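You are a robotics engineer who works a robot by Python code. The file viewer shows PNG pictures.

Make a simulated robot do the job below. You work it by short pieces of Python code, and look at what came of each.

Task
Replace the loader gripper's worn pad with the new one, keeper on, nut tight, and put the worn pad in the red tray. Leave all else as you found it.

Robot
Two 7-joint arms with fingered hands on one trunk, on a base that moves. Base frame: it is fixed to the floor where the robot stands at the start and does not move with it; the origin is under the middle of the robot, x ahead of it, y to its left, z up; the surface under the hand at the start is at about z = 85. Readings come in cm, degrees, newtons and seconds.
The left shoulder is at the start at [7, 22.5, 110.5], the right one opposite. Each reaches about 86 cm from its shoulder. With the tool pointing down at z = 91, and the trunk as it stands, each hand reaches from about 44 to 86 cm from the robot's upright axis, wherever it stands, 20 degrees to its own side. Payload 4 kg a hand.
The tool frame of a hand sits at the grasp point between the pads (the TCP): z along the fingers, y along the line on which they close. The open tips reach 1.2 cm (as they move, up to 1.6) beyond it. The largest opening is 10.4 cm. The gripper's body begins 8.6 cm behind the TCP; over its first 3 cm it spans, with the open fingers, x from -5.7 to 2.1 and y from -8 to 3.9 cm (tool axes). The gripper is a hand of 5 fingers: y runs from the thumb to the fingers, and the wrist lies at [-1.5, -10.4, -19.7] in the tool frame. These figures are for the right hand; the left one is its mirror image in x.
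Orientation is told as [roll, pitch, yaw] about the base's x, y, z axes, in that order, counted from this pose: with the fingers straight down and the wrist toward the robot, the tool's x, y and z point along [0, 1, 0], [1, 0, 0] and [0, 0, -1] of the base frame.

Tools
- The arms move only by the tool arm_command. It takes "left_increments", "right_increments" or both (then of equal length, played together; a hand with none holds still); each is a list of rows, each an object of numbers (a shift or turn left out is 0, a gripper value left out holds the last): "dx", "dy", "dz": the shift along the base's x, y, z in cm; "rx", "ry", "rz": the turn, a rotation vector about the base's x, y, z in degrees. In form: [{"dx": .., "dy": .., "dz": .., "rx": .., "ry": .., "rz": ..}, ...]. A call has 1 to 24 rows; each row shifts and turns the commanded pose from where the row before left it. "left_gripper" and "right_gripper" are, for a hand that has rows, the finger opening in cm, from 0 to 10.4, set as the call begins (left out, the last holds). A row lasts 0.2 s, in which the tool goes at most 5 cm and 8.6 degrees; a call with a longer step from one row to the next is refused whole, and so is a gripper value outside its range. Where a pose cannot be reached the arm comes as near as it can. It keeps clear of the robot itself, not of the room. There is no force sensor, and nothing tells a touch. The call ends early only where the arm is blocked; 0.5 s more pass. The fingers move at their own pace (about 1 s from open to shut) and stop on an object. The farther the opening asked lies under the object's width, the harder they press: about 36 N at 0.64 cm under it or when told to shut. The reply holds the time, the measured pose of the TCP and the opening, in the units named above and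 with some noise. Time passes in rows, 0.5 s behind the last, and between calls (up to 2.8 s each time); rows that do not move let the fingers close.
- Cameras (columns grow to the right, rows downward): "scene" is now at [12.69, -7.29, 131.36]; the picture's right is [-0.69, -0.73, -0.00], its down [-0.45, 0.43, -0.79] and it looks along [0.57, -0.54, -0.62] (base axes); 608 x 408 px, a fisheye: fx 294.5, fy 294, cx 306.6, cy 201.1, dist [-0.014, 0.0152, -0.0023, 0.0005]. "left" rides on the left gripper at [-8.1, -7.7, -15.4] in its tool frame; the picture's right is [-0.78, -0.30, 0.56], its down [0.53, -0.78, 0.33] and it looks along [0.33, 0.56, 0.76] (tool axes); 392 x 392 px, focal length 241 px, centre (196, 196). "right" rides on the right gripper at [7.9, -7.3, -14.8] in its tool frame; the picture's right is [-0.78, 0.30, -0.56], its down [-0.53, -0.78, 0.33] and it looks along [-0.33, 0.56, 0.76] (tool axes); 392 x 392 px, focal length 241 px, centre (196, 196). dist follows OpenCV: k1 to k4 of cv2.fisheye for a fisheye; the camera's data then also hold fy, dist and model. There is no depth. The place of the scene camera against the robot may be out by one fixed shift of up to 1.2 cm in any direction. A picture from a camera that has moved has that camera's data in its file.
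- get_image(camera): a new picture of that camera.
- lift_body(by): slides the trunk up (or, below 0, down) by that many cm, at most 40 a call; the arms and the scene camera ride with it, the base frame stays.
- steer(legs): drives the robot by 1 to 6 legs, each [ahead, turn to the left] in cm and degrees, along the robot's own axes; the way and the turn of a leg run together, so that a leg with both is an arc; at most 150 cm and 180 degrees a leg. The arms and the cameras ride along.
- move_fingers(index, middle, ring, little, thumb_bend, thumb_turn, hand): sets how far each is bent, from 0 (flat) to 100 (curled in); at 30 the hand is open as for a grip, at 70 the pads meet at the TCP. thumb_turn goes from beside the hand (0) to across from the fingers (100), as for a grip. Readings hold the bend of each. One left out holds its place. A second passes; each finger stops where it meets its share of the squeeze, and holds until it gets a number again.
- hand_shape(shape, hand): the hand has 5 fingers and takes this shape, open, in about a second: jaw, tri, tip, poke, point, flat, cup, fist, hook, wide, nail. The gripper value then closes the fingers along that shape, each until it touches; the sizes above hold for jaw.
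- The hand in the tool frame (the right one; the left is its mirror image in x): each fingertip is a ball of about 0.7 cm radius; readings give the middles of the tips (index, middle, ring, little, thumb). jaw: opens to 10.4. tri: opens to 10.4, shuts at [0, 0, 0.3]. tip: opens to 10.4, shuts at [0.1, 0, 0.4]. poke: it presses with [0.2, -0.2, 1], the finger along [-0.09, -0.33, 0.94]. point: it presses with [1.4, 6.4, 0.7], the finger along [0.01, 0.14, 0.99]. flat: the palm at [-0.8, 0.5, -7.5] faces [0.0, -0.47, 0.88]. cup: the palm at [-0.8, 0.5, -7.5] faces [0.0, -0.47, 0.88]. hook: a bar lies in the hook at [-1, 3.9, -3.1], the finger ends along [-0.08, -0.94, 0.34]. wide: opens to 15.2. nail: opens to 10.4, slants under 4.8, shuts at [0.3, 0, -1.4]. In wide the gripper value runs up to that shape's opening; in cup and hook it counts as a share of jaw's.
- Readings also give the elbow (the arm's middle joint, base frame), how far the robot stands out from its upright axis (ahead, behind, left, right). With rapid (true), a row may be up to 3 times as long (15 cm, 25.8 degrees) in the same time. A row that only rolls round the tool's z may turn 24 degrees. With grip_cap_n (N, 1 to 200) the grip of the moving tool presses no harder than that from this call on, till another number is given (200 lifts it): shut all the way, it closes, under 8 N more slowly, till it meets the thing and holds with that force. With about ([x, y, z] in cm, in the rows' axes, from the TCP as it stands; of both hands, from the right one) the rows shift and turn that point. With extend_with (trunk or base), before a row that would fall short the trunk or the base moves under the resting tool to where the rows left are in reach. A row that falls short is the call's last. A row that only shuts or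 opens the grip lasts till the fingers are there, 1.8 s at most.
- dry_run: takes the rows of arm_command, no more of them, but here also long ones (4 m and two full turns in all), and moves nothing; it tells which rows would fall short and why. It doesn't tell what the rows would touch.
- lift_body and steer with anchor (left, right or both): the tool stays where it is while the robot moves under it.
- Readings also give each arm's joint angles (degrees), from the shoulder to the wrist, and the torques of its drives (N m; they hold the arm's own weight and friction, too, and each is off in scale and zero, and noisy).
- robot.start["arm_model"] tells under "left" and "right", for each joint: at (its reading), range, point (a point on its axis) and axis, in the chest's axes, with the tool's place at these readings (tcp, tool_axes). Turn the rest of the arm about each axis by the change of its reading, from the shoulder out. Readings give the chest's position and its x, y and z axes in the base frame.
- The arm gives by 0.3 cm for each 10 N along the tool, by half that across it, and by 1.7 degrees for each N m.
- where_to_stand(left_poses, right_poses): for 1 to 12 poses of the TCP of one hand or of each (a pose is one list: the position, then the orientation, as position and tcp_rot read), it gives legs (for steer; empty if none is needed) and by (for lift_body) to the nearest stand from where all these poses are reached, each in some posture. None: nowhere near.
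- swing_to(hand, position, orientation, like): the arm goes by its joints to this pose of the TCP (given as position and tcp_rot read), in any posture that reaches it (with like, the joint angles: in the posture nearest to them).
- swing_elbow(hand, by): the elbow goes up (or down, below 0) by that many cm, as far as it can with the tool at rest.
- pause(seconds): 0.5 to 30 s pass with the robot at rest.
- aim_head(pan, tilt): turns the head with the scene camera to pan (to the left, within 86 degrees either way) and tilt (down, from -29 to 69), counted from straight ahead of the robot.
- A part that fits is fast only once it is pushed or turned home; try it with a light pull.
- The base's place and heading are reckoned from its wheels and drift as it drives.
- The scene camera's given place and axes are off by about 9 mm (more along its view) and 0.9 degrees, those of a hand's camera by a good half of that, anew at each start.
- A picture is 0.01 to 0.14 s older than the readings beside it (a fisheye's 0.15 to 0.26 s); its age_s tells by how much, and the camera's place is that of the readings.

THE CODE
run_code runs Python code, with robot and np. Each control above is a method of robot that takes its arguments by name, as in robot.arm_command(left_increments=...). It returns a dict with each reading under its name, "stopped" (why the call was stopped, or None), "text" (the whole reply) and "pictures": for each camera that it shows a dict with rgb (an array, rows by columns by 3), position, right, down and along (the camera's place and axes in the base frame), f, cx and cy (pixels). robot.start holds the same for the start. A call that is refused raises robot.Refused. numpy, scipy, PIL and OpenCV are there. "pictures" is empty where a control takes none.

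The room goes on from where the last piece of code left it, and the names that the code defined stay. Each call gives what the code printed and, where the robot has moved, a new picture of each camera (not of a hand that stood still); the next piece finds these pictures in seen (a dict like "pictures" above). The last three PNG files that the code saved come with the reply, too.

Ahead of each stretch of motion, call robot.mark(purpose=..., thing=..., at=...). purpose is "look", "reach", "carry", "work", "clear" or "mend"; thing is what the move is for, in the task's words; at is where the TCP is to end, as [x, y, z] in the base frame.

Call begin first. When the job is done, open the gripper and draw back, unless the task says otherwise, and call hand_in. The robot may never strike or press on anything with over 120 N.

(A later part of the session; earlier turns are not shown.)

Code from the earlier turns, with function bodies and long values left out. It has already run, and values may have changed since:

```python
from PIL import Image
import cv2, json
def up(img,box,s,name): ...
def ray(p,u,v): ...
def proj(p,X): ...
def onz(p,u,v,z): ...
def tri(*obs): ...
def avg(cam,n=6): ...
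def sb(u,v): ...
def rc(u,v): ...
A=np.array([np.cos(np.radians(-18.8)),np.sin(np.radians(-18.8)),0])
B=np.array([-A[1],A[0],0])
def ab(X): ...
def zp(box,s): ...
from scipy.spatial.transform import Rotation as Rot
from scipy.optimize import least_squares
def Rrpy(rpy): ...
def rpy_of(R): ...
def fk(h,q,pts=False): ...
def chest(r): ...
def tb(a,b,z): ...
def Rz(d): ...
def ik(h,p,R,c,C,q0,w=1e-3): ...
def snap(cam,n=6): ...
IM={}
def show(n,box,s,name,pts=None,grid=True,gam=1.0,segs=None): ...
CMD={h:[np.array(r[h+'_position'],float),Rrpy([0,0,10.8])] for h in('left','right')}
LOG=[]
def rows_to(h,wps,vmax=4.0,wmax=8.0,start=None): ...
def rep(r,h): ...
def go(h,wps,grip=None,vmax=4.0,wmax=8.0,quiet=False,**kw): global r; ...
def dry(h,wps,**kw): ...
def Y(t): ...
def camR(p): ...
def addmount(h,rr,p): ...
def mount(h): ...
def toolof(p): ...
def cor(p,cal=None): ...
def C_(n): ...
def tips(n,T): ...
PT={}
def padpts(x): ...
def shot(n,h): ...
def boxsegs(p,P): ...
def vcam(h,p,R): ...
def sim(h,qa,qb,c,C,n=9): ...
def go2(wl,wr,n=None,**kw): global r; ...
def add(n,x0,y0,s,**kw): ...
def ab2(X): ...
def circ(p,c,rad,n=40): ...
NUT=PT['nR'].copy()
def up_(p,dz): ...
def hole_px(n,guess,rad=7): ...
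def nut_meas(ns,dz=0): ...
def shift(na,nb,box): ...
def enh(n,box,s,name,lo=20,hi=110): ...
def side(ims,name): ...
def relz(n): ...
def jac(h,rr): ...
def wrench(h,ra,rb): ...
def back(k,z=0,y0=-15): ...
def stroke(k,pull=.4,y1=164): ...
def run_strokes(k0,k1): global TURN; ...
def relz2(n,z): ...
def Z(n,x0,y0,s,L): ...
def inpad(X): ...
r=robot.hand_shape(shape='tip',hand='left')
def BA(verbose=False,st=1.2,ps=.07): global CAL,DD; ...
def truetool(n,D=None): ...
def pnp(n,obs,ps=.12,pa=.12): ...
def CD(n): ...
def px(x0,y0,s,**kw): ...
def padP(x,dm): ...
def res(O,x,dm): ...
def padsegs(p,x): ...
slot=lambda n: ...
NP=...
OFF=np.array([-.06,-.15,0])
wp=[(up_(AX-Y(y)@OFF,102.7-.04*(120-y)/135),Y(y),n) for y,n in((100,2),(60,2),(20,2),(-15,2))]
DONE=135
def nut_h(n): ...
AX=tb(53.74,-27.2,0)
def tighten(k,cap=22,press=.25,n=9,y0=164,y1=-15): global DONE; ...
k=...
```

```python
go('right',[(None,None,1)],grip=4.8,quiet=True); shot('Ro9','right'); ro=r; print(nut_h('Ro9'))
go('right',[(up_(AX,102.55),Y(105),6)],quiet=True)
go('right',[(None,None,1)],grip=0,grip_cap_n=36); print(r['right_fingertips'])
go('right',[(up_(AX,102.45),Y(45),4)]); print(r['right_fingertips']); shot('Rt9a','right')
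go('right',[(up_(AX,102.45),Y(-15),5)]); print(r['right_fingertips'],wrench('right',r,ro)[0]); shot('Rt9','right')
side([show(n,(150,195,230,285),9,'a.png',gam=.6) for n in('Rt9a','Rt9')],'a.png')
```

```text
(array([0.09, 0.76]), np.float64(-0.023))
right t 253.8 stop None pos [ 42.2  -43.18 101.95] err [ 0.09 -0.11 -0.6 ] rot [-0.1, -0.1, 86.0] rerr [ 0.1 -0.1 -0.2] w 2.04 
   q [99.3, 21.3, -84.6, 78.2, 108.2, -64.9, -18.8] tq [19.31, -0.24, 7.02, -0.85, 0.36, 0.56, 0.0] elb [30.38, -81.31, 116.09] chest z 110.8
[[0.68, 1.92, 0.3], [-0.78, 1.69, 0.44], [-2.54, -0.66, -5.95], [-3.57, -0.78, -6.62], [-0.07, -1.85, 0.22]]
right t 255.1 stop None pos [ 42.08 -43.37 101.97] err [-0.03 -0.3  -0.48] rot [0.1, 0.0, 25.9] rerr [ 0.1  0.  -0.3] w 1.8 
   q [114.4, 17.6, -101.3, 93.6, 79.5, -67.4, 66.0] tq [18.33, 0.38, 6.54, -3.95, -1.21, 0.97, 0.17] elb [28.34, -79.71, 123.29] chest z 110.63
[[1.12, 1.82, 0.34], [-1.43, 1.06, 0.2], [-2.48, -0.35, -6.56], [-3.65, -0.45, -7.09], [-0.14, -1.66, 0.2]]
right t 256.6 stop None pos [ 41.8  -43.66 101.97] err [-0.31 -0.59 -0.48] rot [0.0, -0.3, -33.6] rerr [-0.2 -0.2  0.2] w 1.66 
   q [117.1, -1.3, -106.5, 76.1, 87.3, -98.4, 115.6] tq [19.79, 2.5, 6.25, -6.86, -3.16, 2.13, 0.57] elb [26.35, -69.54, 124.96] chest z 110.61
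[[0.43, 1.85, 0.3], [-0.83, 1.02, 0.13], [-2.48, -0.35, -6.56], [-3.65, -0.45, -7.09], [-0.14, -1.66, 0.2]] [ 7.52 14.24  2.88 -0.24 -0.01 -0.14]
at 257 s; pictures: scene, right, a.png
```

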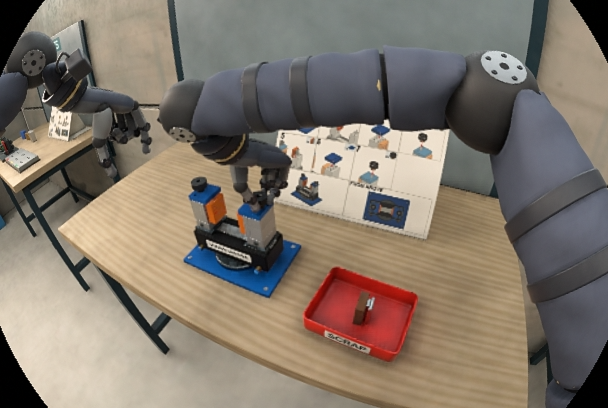

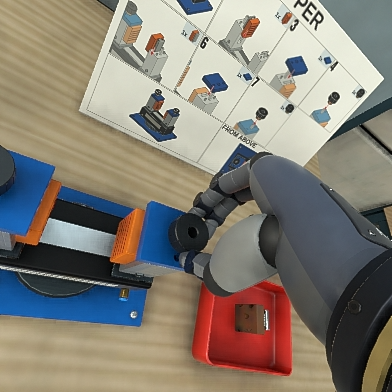

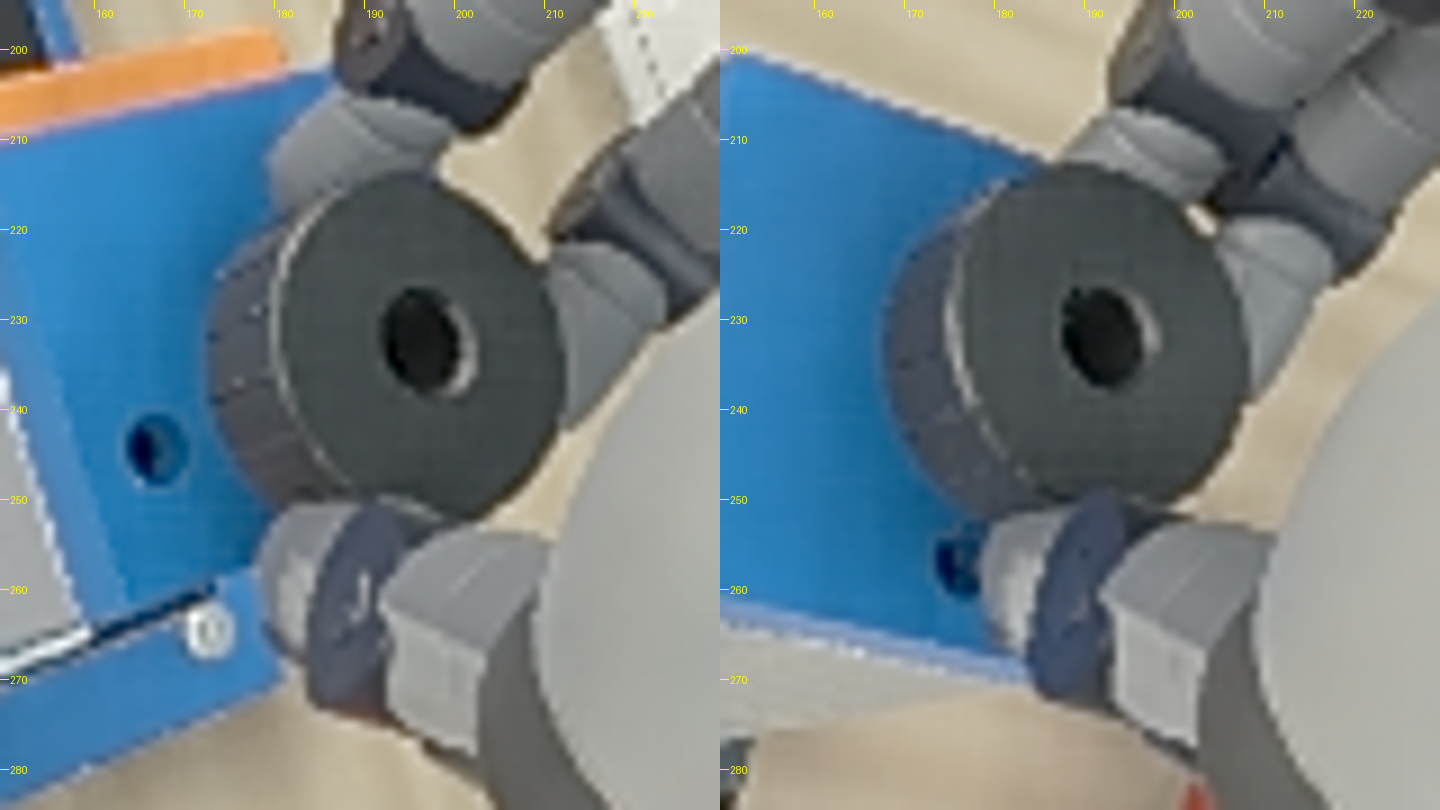

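```python
rt=r
go('right',[(None,None,1)],grip=4.8); shot('Ro10','right'); shot('Lo10','left'); print(nut_h('Ro10'),wrench('right',rt,r))
def relpose(na,nb,pts):
    # tool motion between two pictures of the right camera, from tracked fixed features
    pa=C_(na); ob={}
    for k,(X,rad) in pts.items():
        u,v=proj(pa,X); u,v=int(round(u)),int(round(v))
        if u-rad<0 or v-rad<0 or u+rad>391 or v+rad>391: continue
        a=IM[na]['f32'].mean(2).astype(np.float32); b=IM[nb]['f32'].mean(2).astype(np.float32); T=a[v-rad:v+rad+1,u-rad:u+rad+1]
        x0,y0=max(0,u-rad-12),max(0,v-rad-12); m=cv2.matchTemplate(b[y0:v+rad+13,x0:u+rad+13],T,cv2.TM_CCOEFF_NORMED); j,i=np.unravel_index(m.argmax(),m.shape)
        W=np.array([[1,0,x0+i],[0,1,y0+j]],np.float32)
        try: cc,W=cv2.findTransformECC(T.copy(),b,W,cv2.MOTION_TRANSLATION,(3,100,1e-5),None,1)
        except cv2.error: continue
        if cc>.9: ob[k]=(X,proj(pa,X)+W[:,2]-[u-rad,v-rad])
    tp,tR=toolof(IM[na]); M=camR(pa)
    def cam(x):
        dR=Rot.from_rotvec(x[3:],degrees=True).as_matrix(); q=dict(pa); q['position']=tp+x[:3]+dR@(pa['position']-tp); q['right'],q['down'],q['along']=(dR@M).T; return q
    s=least_squares(lambda x:np.concatenate([proj(cam(x),X)-uv for X,uv in ob.values()]),np.zeros(6))
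    print(list(ob),'shift',ab2(s.x[:3]),'turn',ab2(s.x[3:]),'rms',s.fun.std().round(2))
FE={k:(PT[k],7) for k in('sFR','sFL','kBL','kFL','bTL','bBL','cBL','cTL','g1','g4','g5','wBF','pL','bTR','cTR')}
relpose('Rt9','Ro10',FE); relpose('Rt8','Ro9',FE); relpose('Rt4','Ro5',FE)
side([show(n,(150,195,230,285),9,'a.png',gam=.6) for n in('Ro9','Ro10')],'a.png')
```

```text
right t 258.2 stop None pos [ 42.32 -43.15 102.19] err [ 0.21 -0.08 -0.26] rot [-0.1, 0.0, -33.9] rerr [-0.1  0.1 -0.1] w 4.87 
   q [116.9, -1.8, -106.3, 74.6, 87.3, -98.4, 114.9] tq [17.58, 3.65, 4.81, -3.38, -0.75, -0.29, -0.05] elb [26.44, -68.47, 124.71] chest z 110.53
(array([-0.29,  1.14]), np.float64(-0.085)) (array([ 7.06, 15.22,  2.62, -0.4 , -0.11, -0.25]), array([0.87, 1.25, 0.74, 0.24, 0.19, 0.15]))
['sFR', 'kBL', 'bTL', 'cBL', 'g1', 'g4', 'bTR'] shift [0.21 0.7  0.09] turn [-0.04  0.33 -0.27] rms 0.76
['sFR', 'kBL', 'bTL', 'bBL', 'cBL', 'g1', 'g4', 'g5', 'wBF', 'bTR'] shift [-0.01 -0.04 -0.11] turn [-0.08  0.69 -0.02] rms 1.87
['kBL', 'kFL', 'bTL', 'cBL', 'g1', 'g4', 'wBF', 'bTR', 'cTR'] shift [0.02 0.06 0.27] turn [-0.78  0.98  0.12] rms 2.34
at 258 s; pictures: scene, right, a.png
```

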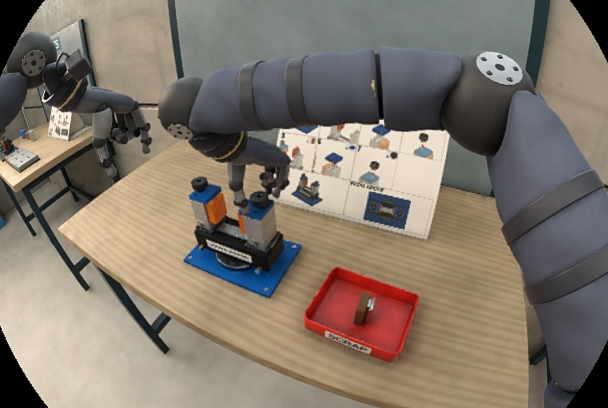

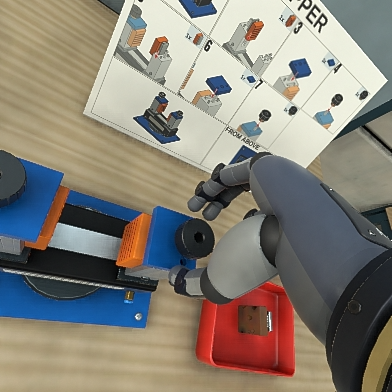

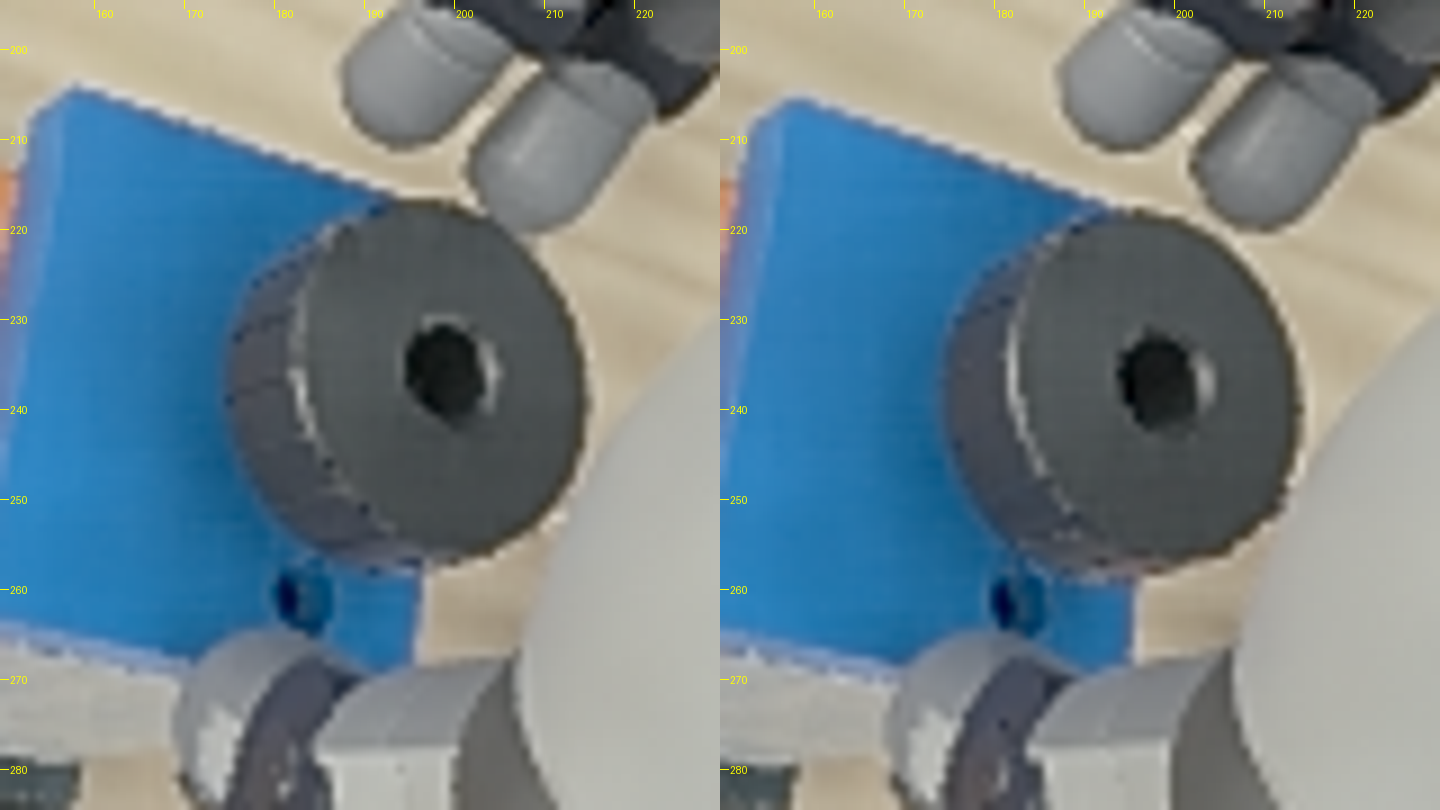

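```python
go('right',[(up_(AX,102.78),Y(25),2)]); r_u=r; shot('Ru','right')
go('right',[(None,None,1)],grip=0,grip_cap_n=60); r_g=r; print(r['right_fingertips']); shot('Rg','right')
go('right',[(None,Y(10),2)]); r_1=r; print(r['right_fingertips']); shot('Rg1','right')
go('right',[(None,Y(-15),3)]); r_2=r; print(r['right_fingertips'],wrench('right',r,LOG[-5])[0]); shot('Rg2','right')
side([show(n,(160,195,225,280),7,'a.png',gam=.6) for n in('Ru','Rg','Rg1','Rg2')],'a.png')
```

```text
right t 259.1 stop None pos [ 42.22 -43.06 102.27] err [ 0.11  0.01 -0.51] rot [-0.3, -0.1, 6.4] rerr [-0.3 -0.1  0.2] w 4.89 
   q [115.6, 11.7, -101.6, 90.5, 78.0, -79.3, 84.9] tq [17.33, 2.23, 6.32, -3.19, -0.89, 0.16, -0.03] elb [27.84, -76.47, 124.2] chest z 110.53
right t 260.6 stop None pos [ 42.19 -43.06 102.26] err [ 0.08  0.01 -0.52] rot [0.0, 0.0, 6.2] rerr [0. 0. 0.] w 2.43 
   q [115.5, 11.7, -101.5, 90.5, 78.1, -79.3, 85.1] tq [17.89, 1.71, 5.84, -3.22, -1.14, 0.2, 0.04] elb [27.84, -76.47, 124.2] chest z 110.53
[[0.84, 1.93, 0.4], [-0.89, 1.97, 0.31], [-2.53, -0.74, -5.58], [-3.55, -0.91, -6.26], [0.0, -1.96, 0.3]]
right t 261.5 stop None pos [ 42.07 -43.01 102.36] err [-0.04  0.06 -0.42] rot [0.1, 0.1, -8.8] rerr [ 0.1  0.1 -0. ] w 1.92 
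   q [116.9, 6.7, -103.5, 86.1, 80.7, -86.5, 97.6] tq [19.46, 3.63, 5.0, -4.53, -1.65, -0.45, 0.1] elb [27.36, -73.64, 124.95] chest z 110.48
[[1.05, 1.66, 0.3], [-0.93, 1.7, 0.3], [-2.55, -0.62, -6.36], [-3.58, -0.69, -6.87], [-0.52, -1.73, 0.25]]
right t 262.5 stop None pos [ 42.09 -42.96 102.35] err [-0.02  0.11 -0.43] rot [-0.1, 0.0, -33.3] rerr [-0.1  0.1  0.5] w 1.85 
   q [116.0, -1.5, -104.3, 74.6, 85.7, -99.8, 114.2] tq [18.98, 4.85, 4.16, -4.85, -1.52, -0.6, 0.31] elb [26.36, -68.65, 124.43] chest z 110.58
[[1.03, 1.65, 0.29], [-1.02, 1.69, 0.29], [-2.45, -0.39, -6.45], [-3.64, -0.61, -6.97], [-0.52, -1.73, 0.25]] [ 3.02  0.93  1.79 -0.14 -0.04 -0.41]
at 262 s; pictures: scene, right, a.png
```

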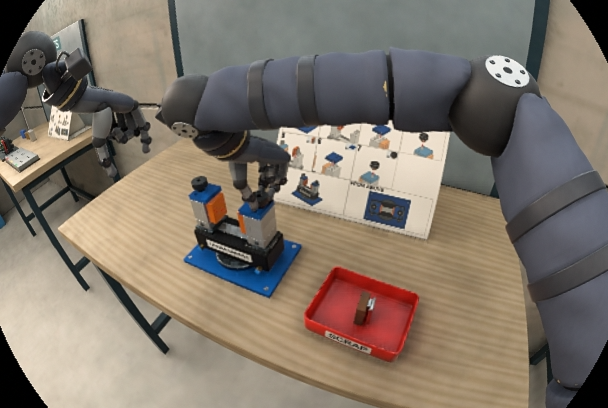

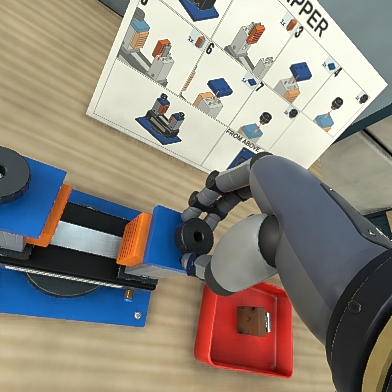

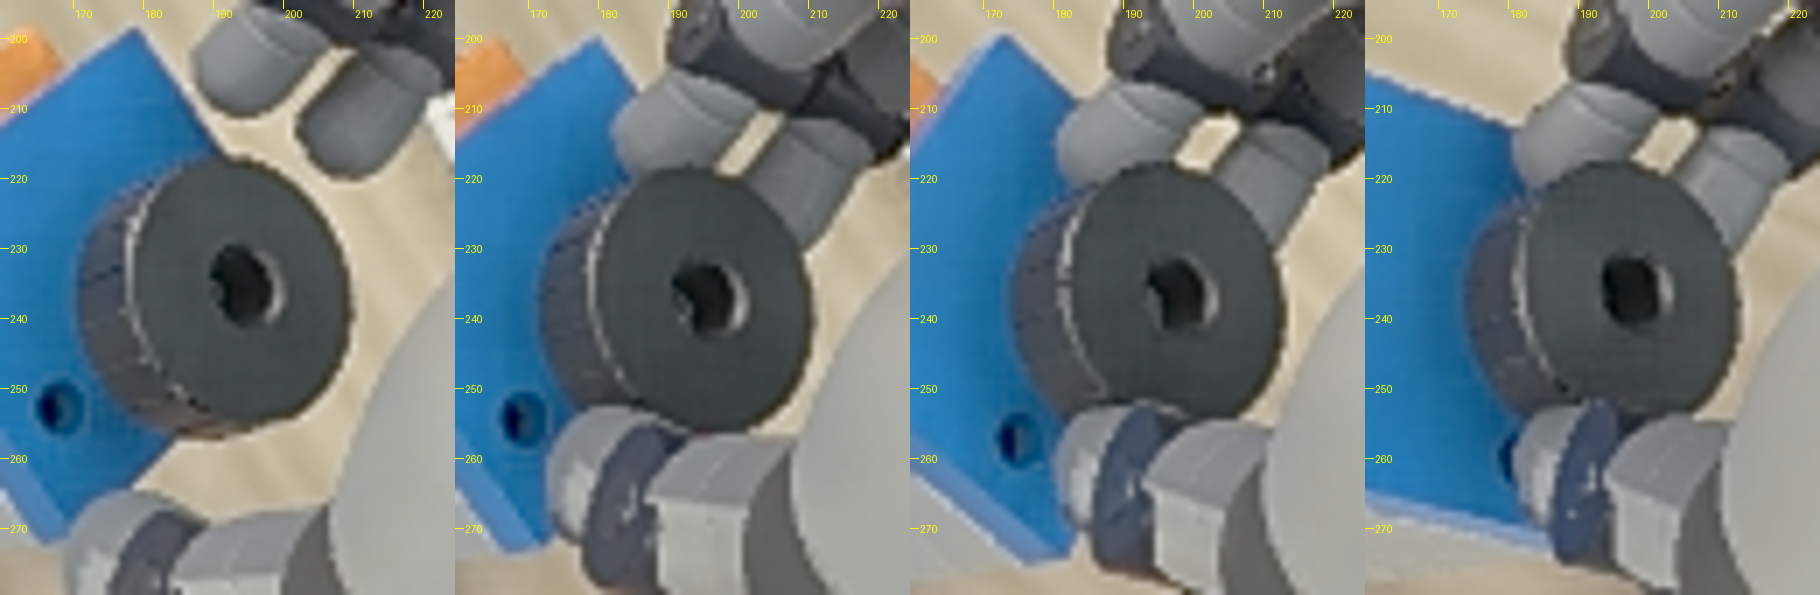

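```python
base=dict(r_1); w=15/40; base['right_joint torques']=(1-w)*np.array(r_u['right_joint torques'])+w*np.array(LOG[-5]['right_joint torques']); print('at 15 deg',wrench('right',r_1,base)[0])
robot.mark(purpose='clear',thing='nut',at=tb(58,-38,109).round(1).tolist())
go('right',[(None,None,1)],grip=6.0,quiet=True); print('at 40 deg',wrench('right',r_2,r)[0]); shot('Ro11','right'); print(nut_h('Ro11'))
go('right',[(up_(AX,106.5),Y(-10),2),(tb(57,-35,109),Y(70))])
for n,h in(('L60','left'),('R60','right'),('S60','scene')): IM[n]=snap(h,10)
side([show(n,(295,75,385,175),10,'a.png',gam=.6) for n in('L5','L60')],'a.png');side([show(n,(85,140,170,225),11,'b.png',gam=.6) for n in('R9','R60')],'b.png')
for a,b,fx,nb in(('L5','L60',[(336,140,372,170),(232,170,262,200)],[(332,92,349,106),(322,84,360,119)]),('R9','R60',[(88,190,135,222),(120,75,165,112)],[(131,168,147,184),(122,160,153,194)])):
    print(a,'fixed',[shift(a,b,x) for x in fx],'nut',[shift(a,b,x) for x in nb],'per mm',(proj(C_(a),up_(NUT,.1))-proj(C_(a),NUT)).round(2))
```

```text
at 15 deg [ 2.66  0.27  1.82 -0.14 -0.2  -0.25]
at 40 deg [ 3.41  0.73  1.65 -0.12  0.04 -0.4 ]
(array([-0.33,  1.2 ]), np.float64(-0.097))
right t 267.3 stop None pos [ 42.86 -51.61 108.7 ] err [ 0.18 -0.11 -0.3 ] rot [0.0, 0.1, 51.1] rerr [-0.1  0.1 -0.1] w 6.05 
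   q [112.4, 34.1, -89.0, 94.1, 95.7, -67.7, 23.3] tq [16.87, -1.06, 6.65, -2.48, -0.33, 0.67, 0.02] elb [26.89, -89.01, 121.49] chest z 110.5
L5 fixed [(array([-0.21, -0.08]), 0.963), (array([-0.53,  1.06]), 0.963)] nut [(array([-0.78, -0.05]), 0.976), (array([-0.56, -0.25]), 0.975)] per mm [-0.08 -0.57]
R9 fixed [(array([-0.36, -2.61]), 0.953), (array([ 0.1 , -4.28]), 0.982)] nut [(array([-0.12, -3.45]), 0.98), (array([ 0.22, -3.4 ]), 0.932)] per mm [ 0.34 -0.37]
at 267 s; pictures: scene, right, a.png, b.png
```

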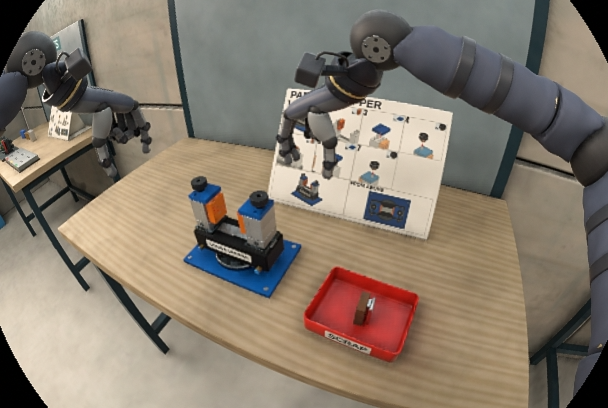

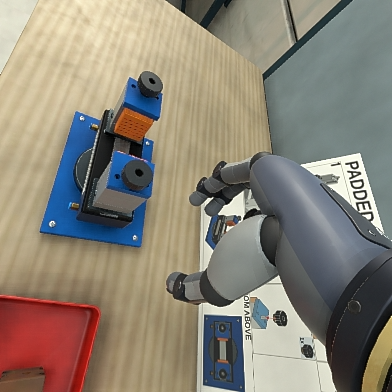

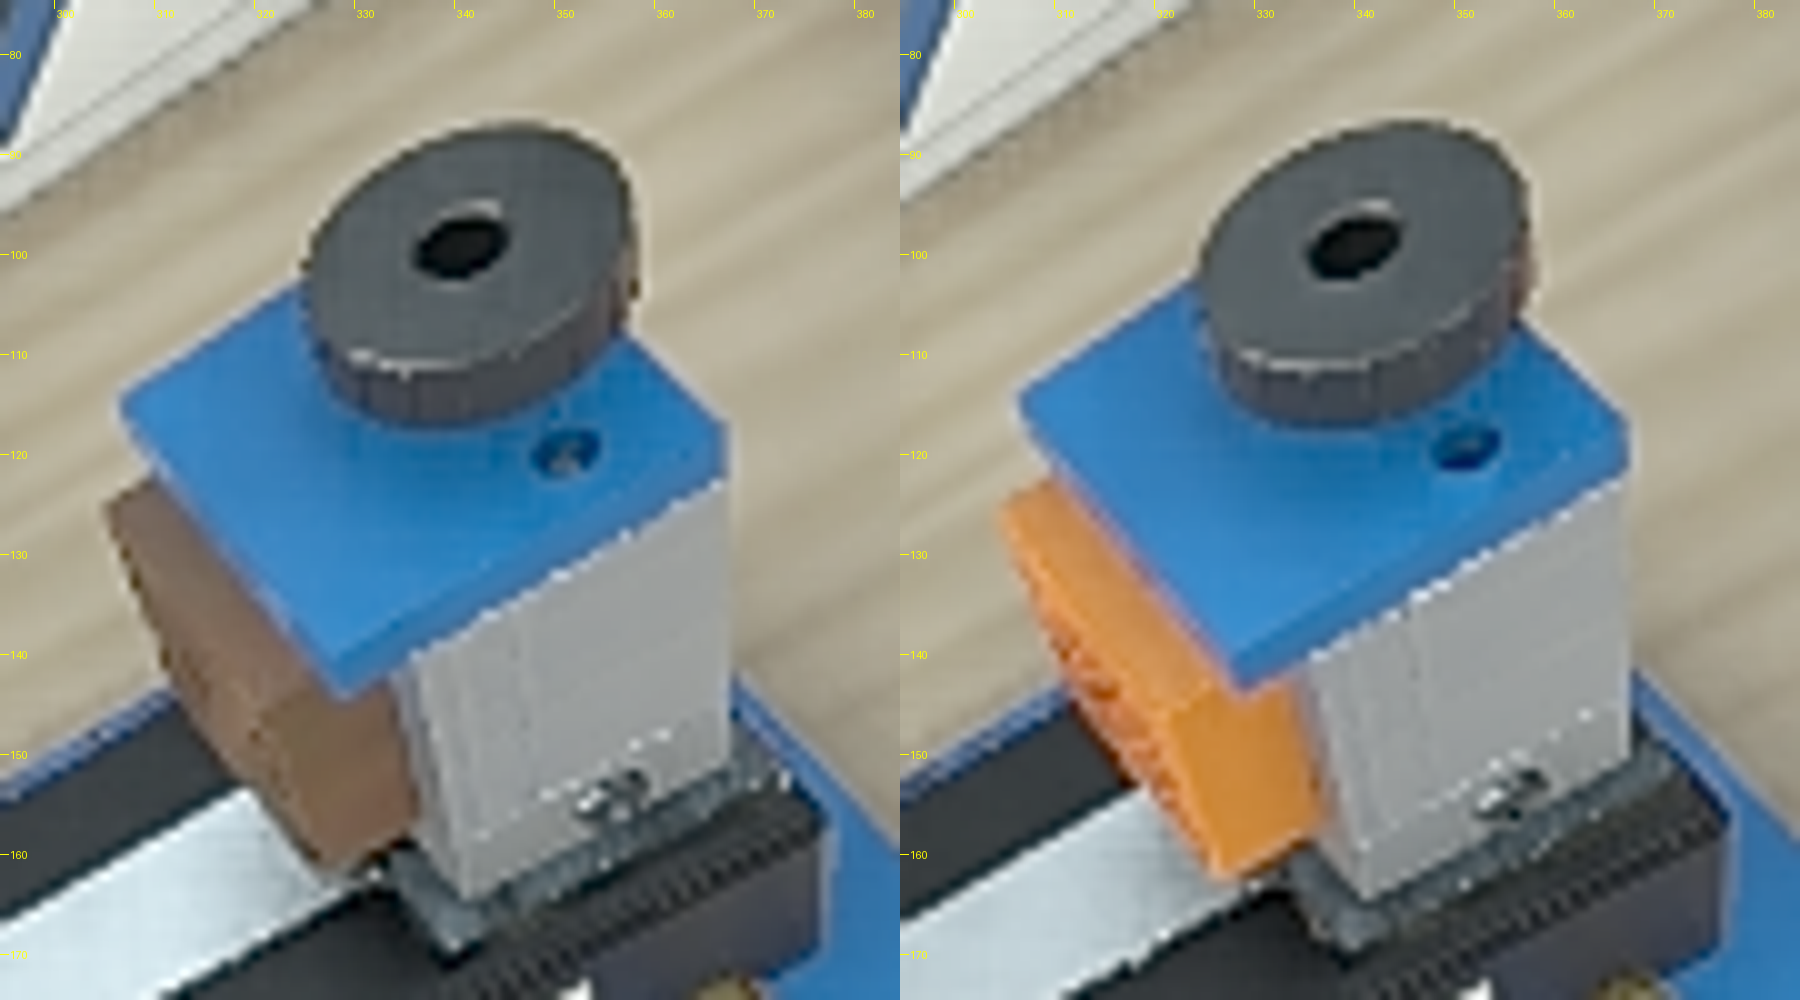

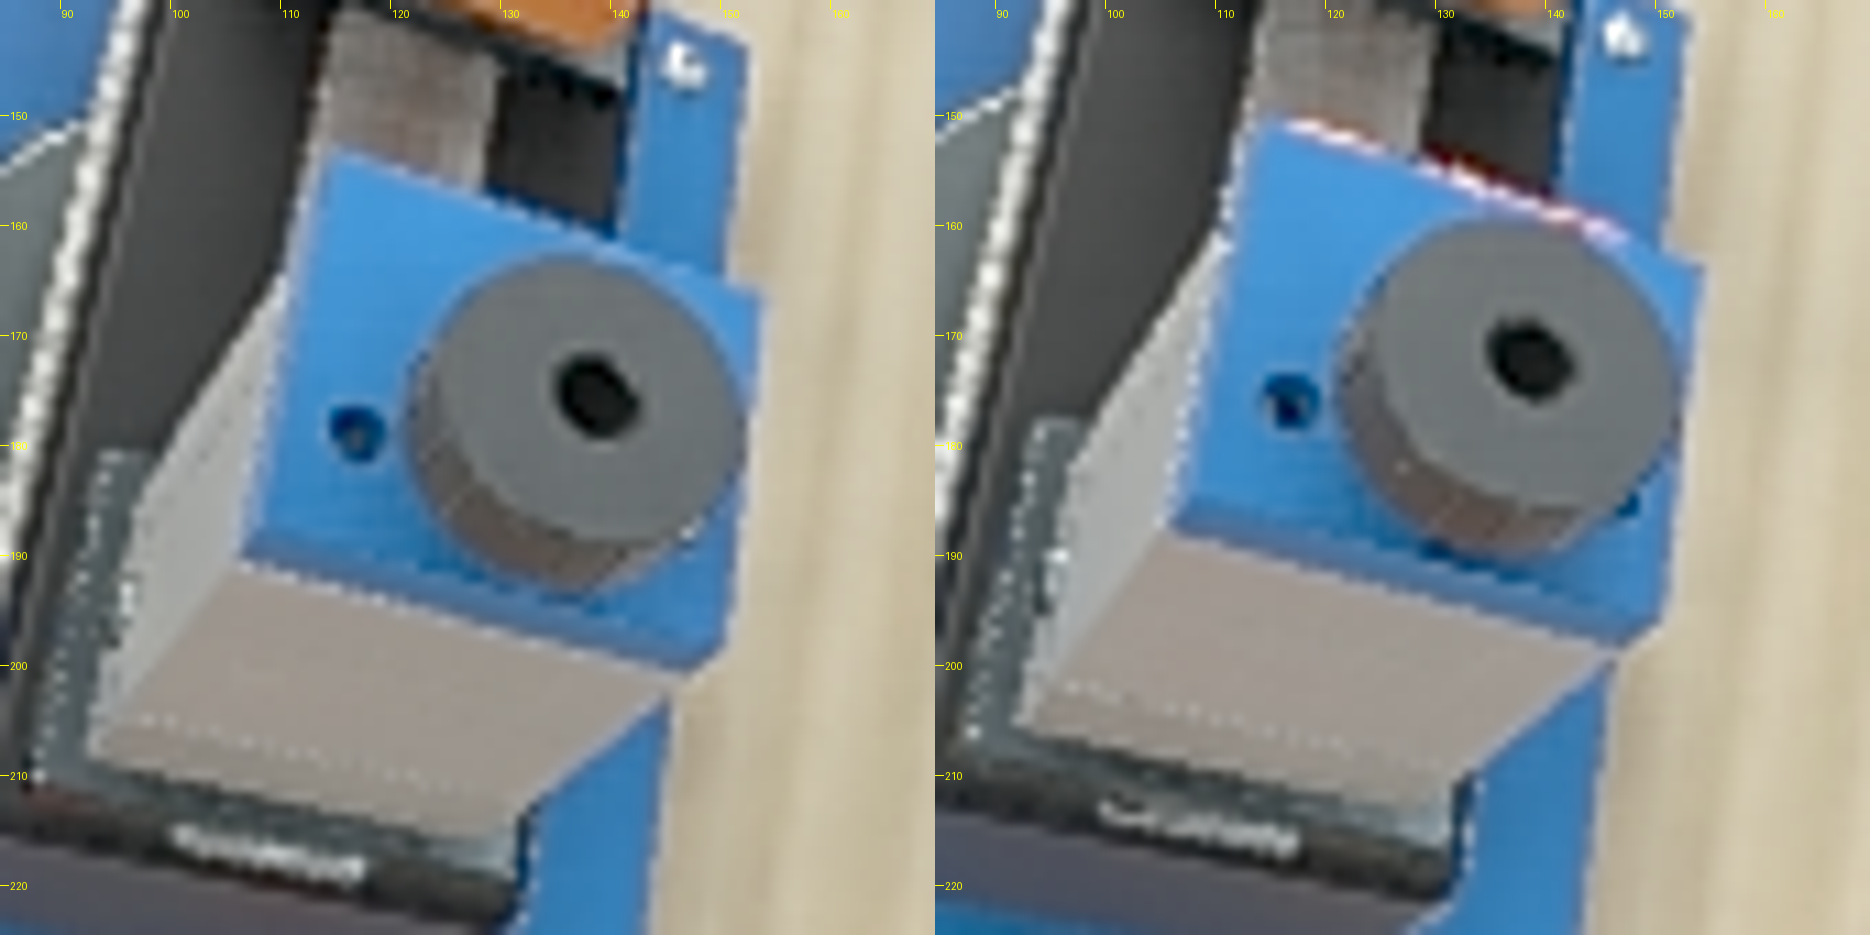

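```python
from scipy import ndimage as ni
def unwrap(n):
    p=C_(n); h=hole_px(n,proj(p,NUT),8); d=h-proj(p,NUT)
    c=p['position']-NUT; a0=np.degrees(np.arctan2(c@B,c@A))
    ang=np.arange(60,260,.5); zz=np.linspace(-.2,-1.15,20); g=IM[n]['f32'].mean(2); out=np.zeros((len(zz),len(ang)))
    for i,z in enumerate(zz):
        uv=np.array([proj(p,NUT+1.55*(np.cos(np.radians(t))*A+np.sin(np.radians(t))*B)+[0,0,z])+d for t in ang])
        out[i]=ni.map_coordinates(g,[uv[:,1],uv[:,0]],order=3)
    m=np.abs((ang-a0+180)%360-180)<65
    hp=out-ni.gaussian_filter1d(out,12,axis=1); hp*=m
    return ang,hp
rowsI=[];U={}
names=['Ro9','Rt9a','Rt9','Ro10','Ru','Rg','Rg1','Rg2','Ro11']
for n in names:
    ang,hp=unwrap(n);U[n]=hp; rowsI+= [np.clip(128+hp*14,0,255),np.full((2,hp.shape[1]),255)]
Image.fromarray(np.vstack(rowsI).astype(np.uint8)).resize((1600,len(names)*22*5),Image.BICUBIC).save('a.png')
for n in names:
    s_=np.clip(U[n],-8,8)[3:-3].mean(0); Ns=np.arange(16,70); F=np.array([(s_*np.exp(-1j*np.radians(ang)*N_)).sum() for N_ in Ns]); o=np.argsort(-abs(F))[:3]
    print(n,[(int(Ns[i]),round(abs(F[i])),round(np.degrees(np.angle(F[i])))) for i in o])
```

```text
Ro9 [(31, 186, -173), (17, 182, -122), (35, 152, -162)]
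Rt9a [(17, 383, 92), (18, 271, -93), (21, 244, -79)]
Rt9 [(17, 191, -143), (18, 190, 61), (16, 155, 35)]
Ro10 [(31, 188, 104), (24, 166, -108), (28, 158, -89)]
Ru [(16, 221, -162), (17, 205, 27), (34, 193, -130)]
Rg [(16, 237, 100), (18, 223, 0), (19, 200, -161)]
Rg1 [(16, 320, -141), (17, 279, 63), (32, 186, -151)]
Rg2 [(17, 203, 67), (26, 187, 160), (25, 161, -71)]
Ro11 [(30, 247, -61), (17, 235, 62), (31, 229, 170)]
at 267 s; pictures: a.png
```

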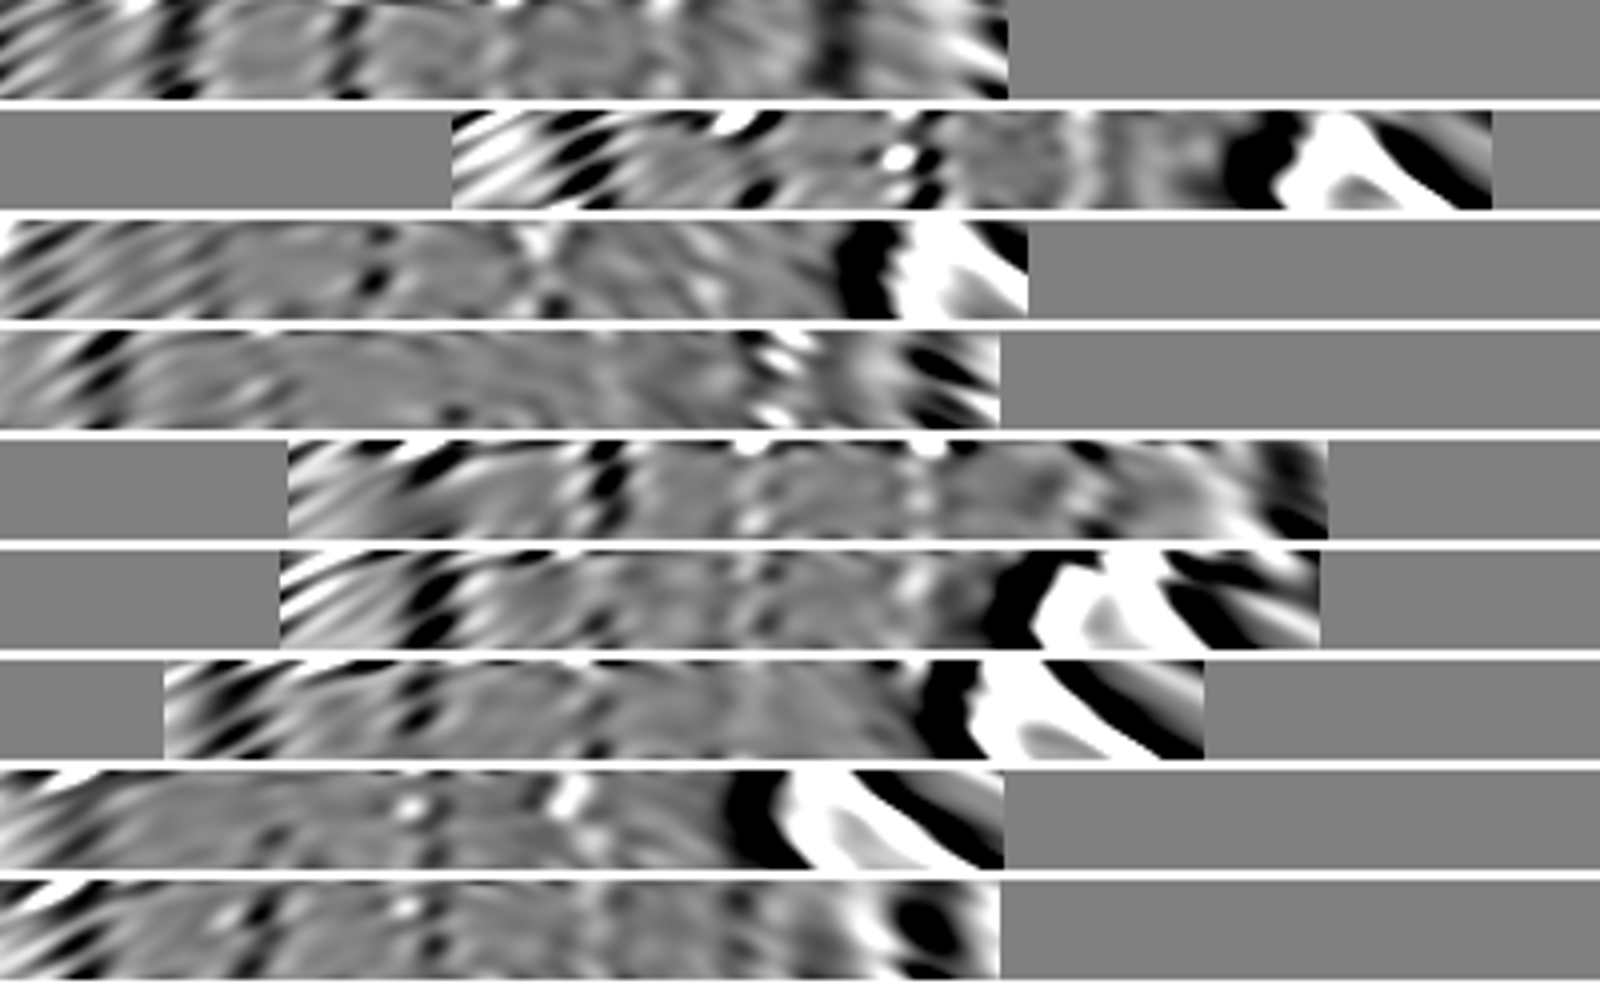

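```python
from PIL import Image
for cam in ['scene','right','left']:
    r = robot.get_image(camera=cam)
    p = r['pictures'][cam]
    im = Image.fromarray(np.asarray(p['rgb']).astype('uint8'))
    im = im.resize((im.width*2, im.height*2), Image.LANCZOS)
    im.save(f'final_{cam}.png')
print(r['text'][:1200])
```

```text
taken
at 267 s; pictures: final_scene.png, final_right.png, final_left.png
```

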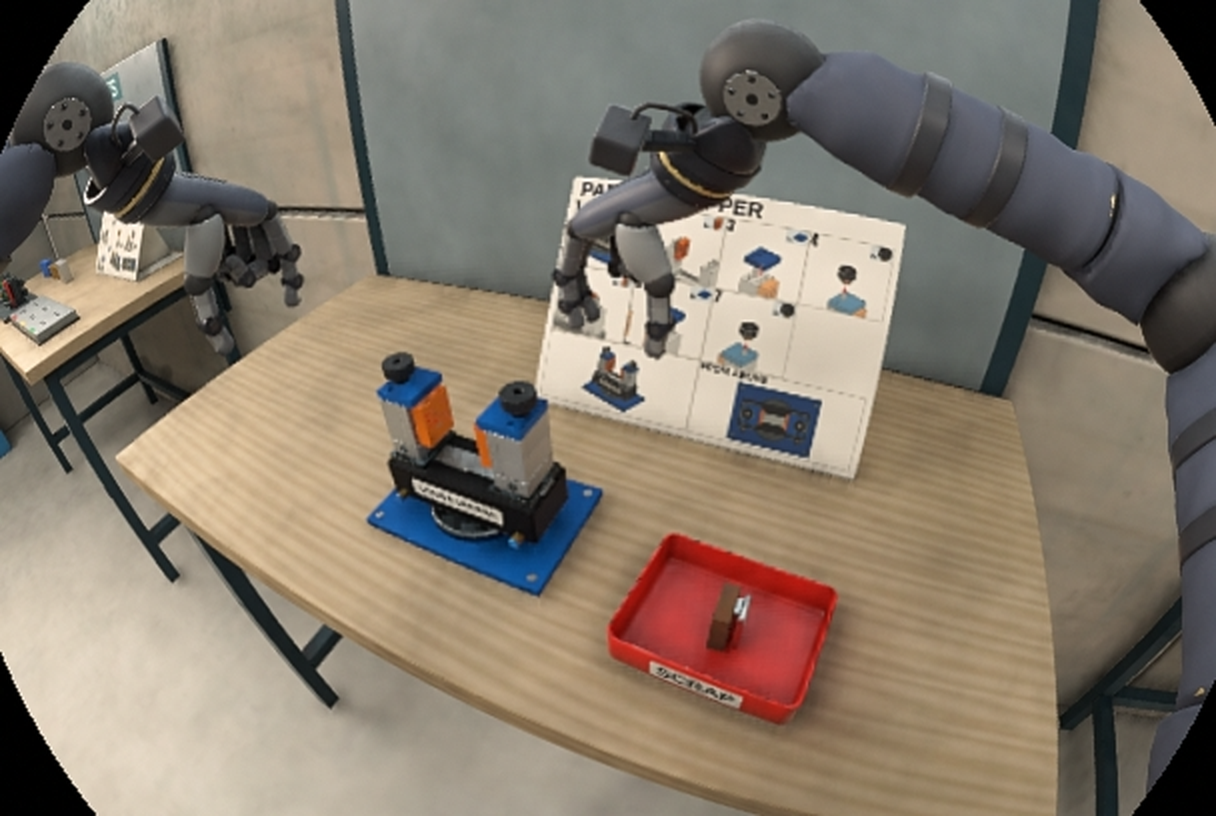

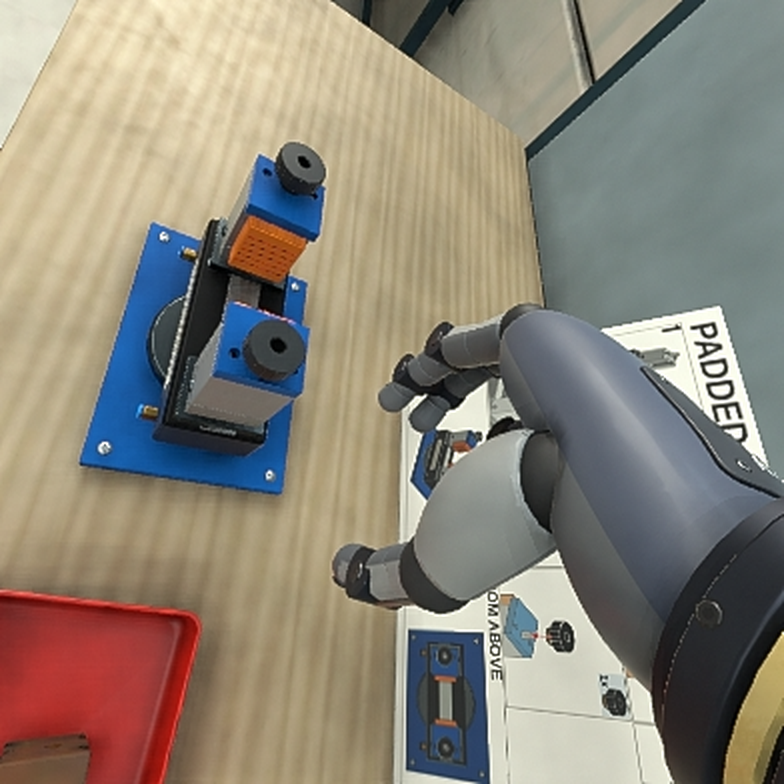

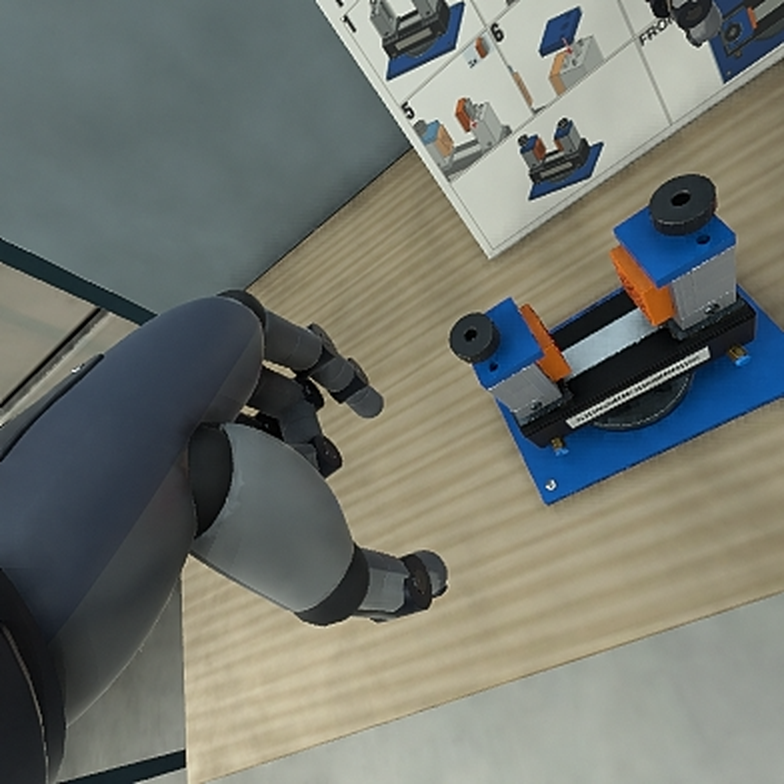

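Request:
hand_in()

```text
Handed in.
```

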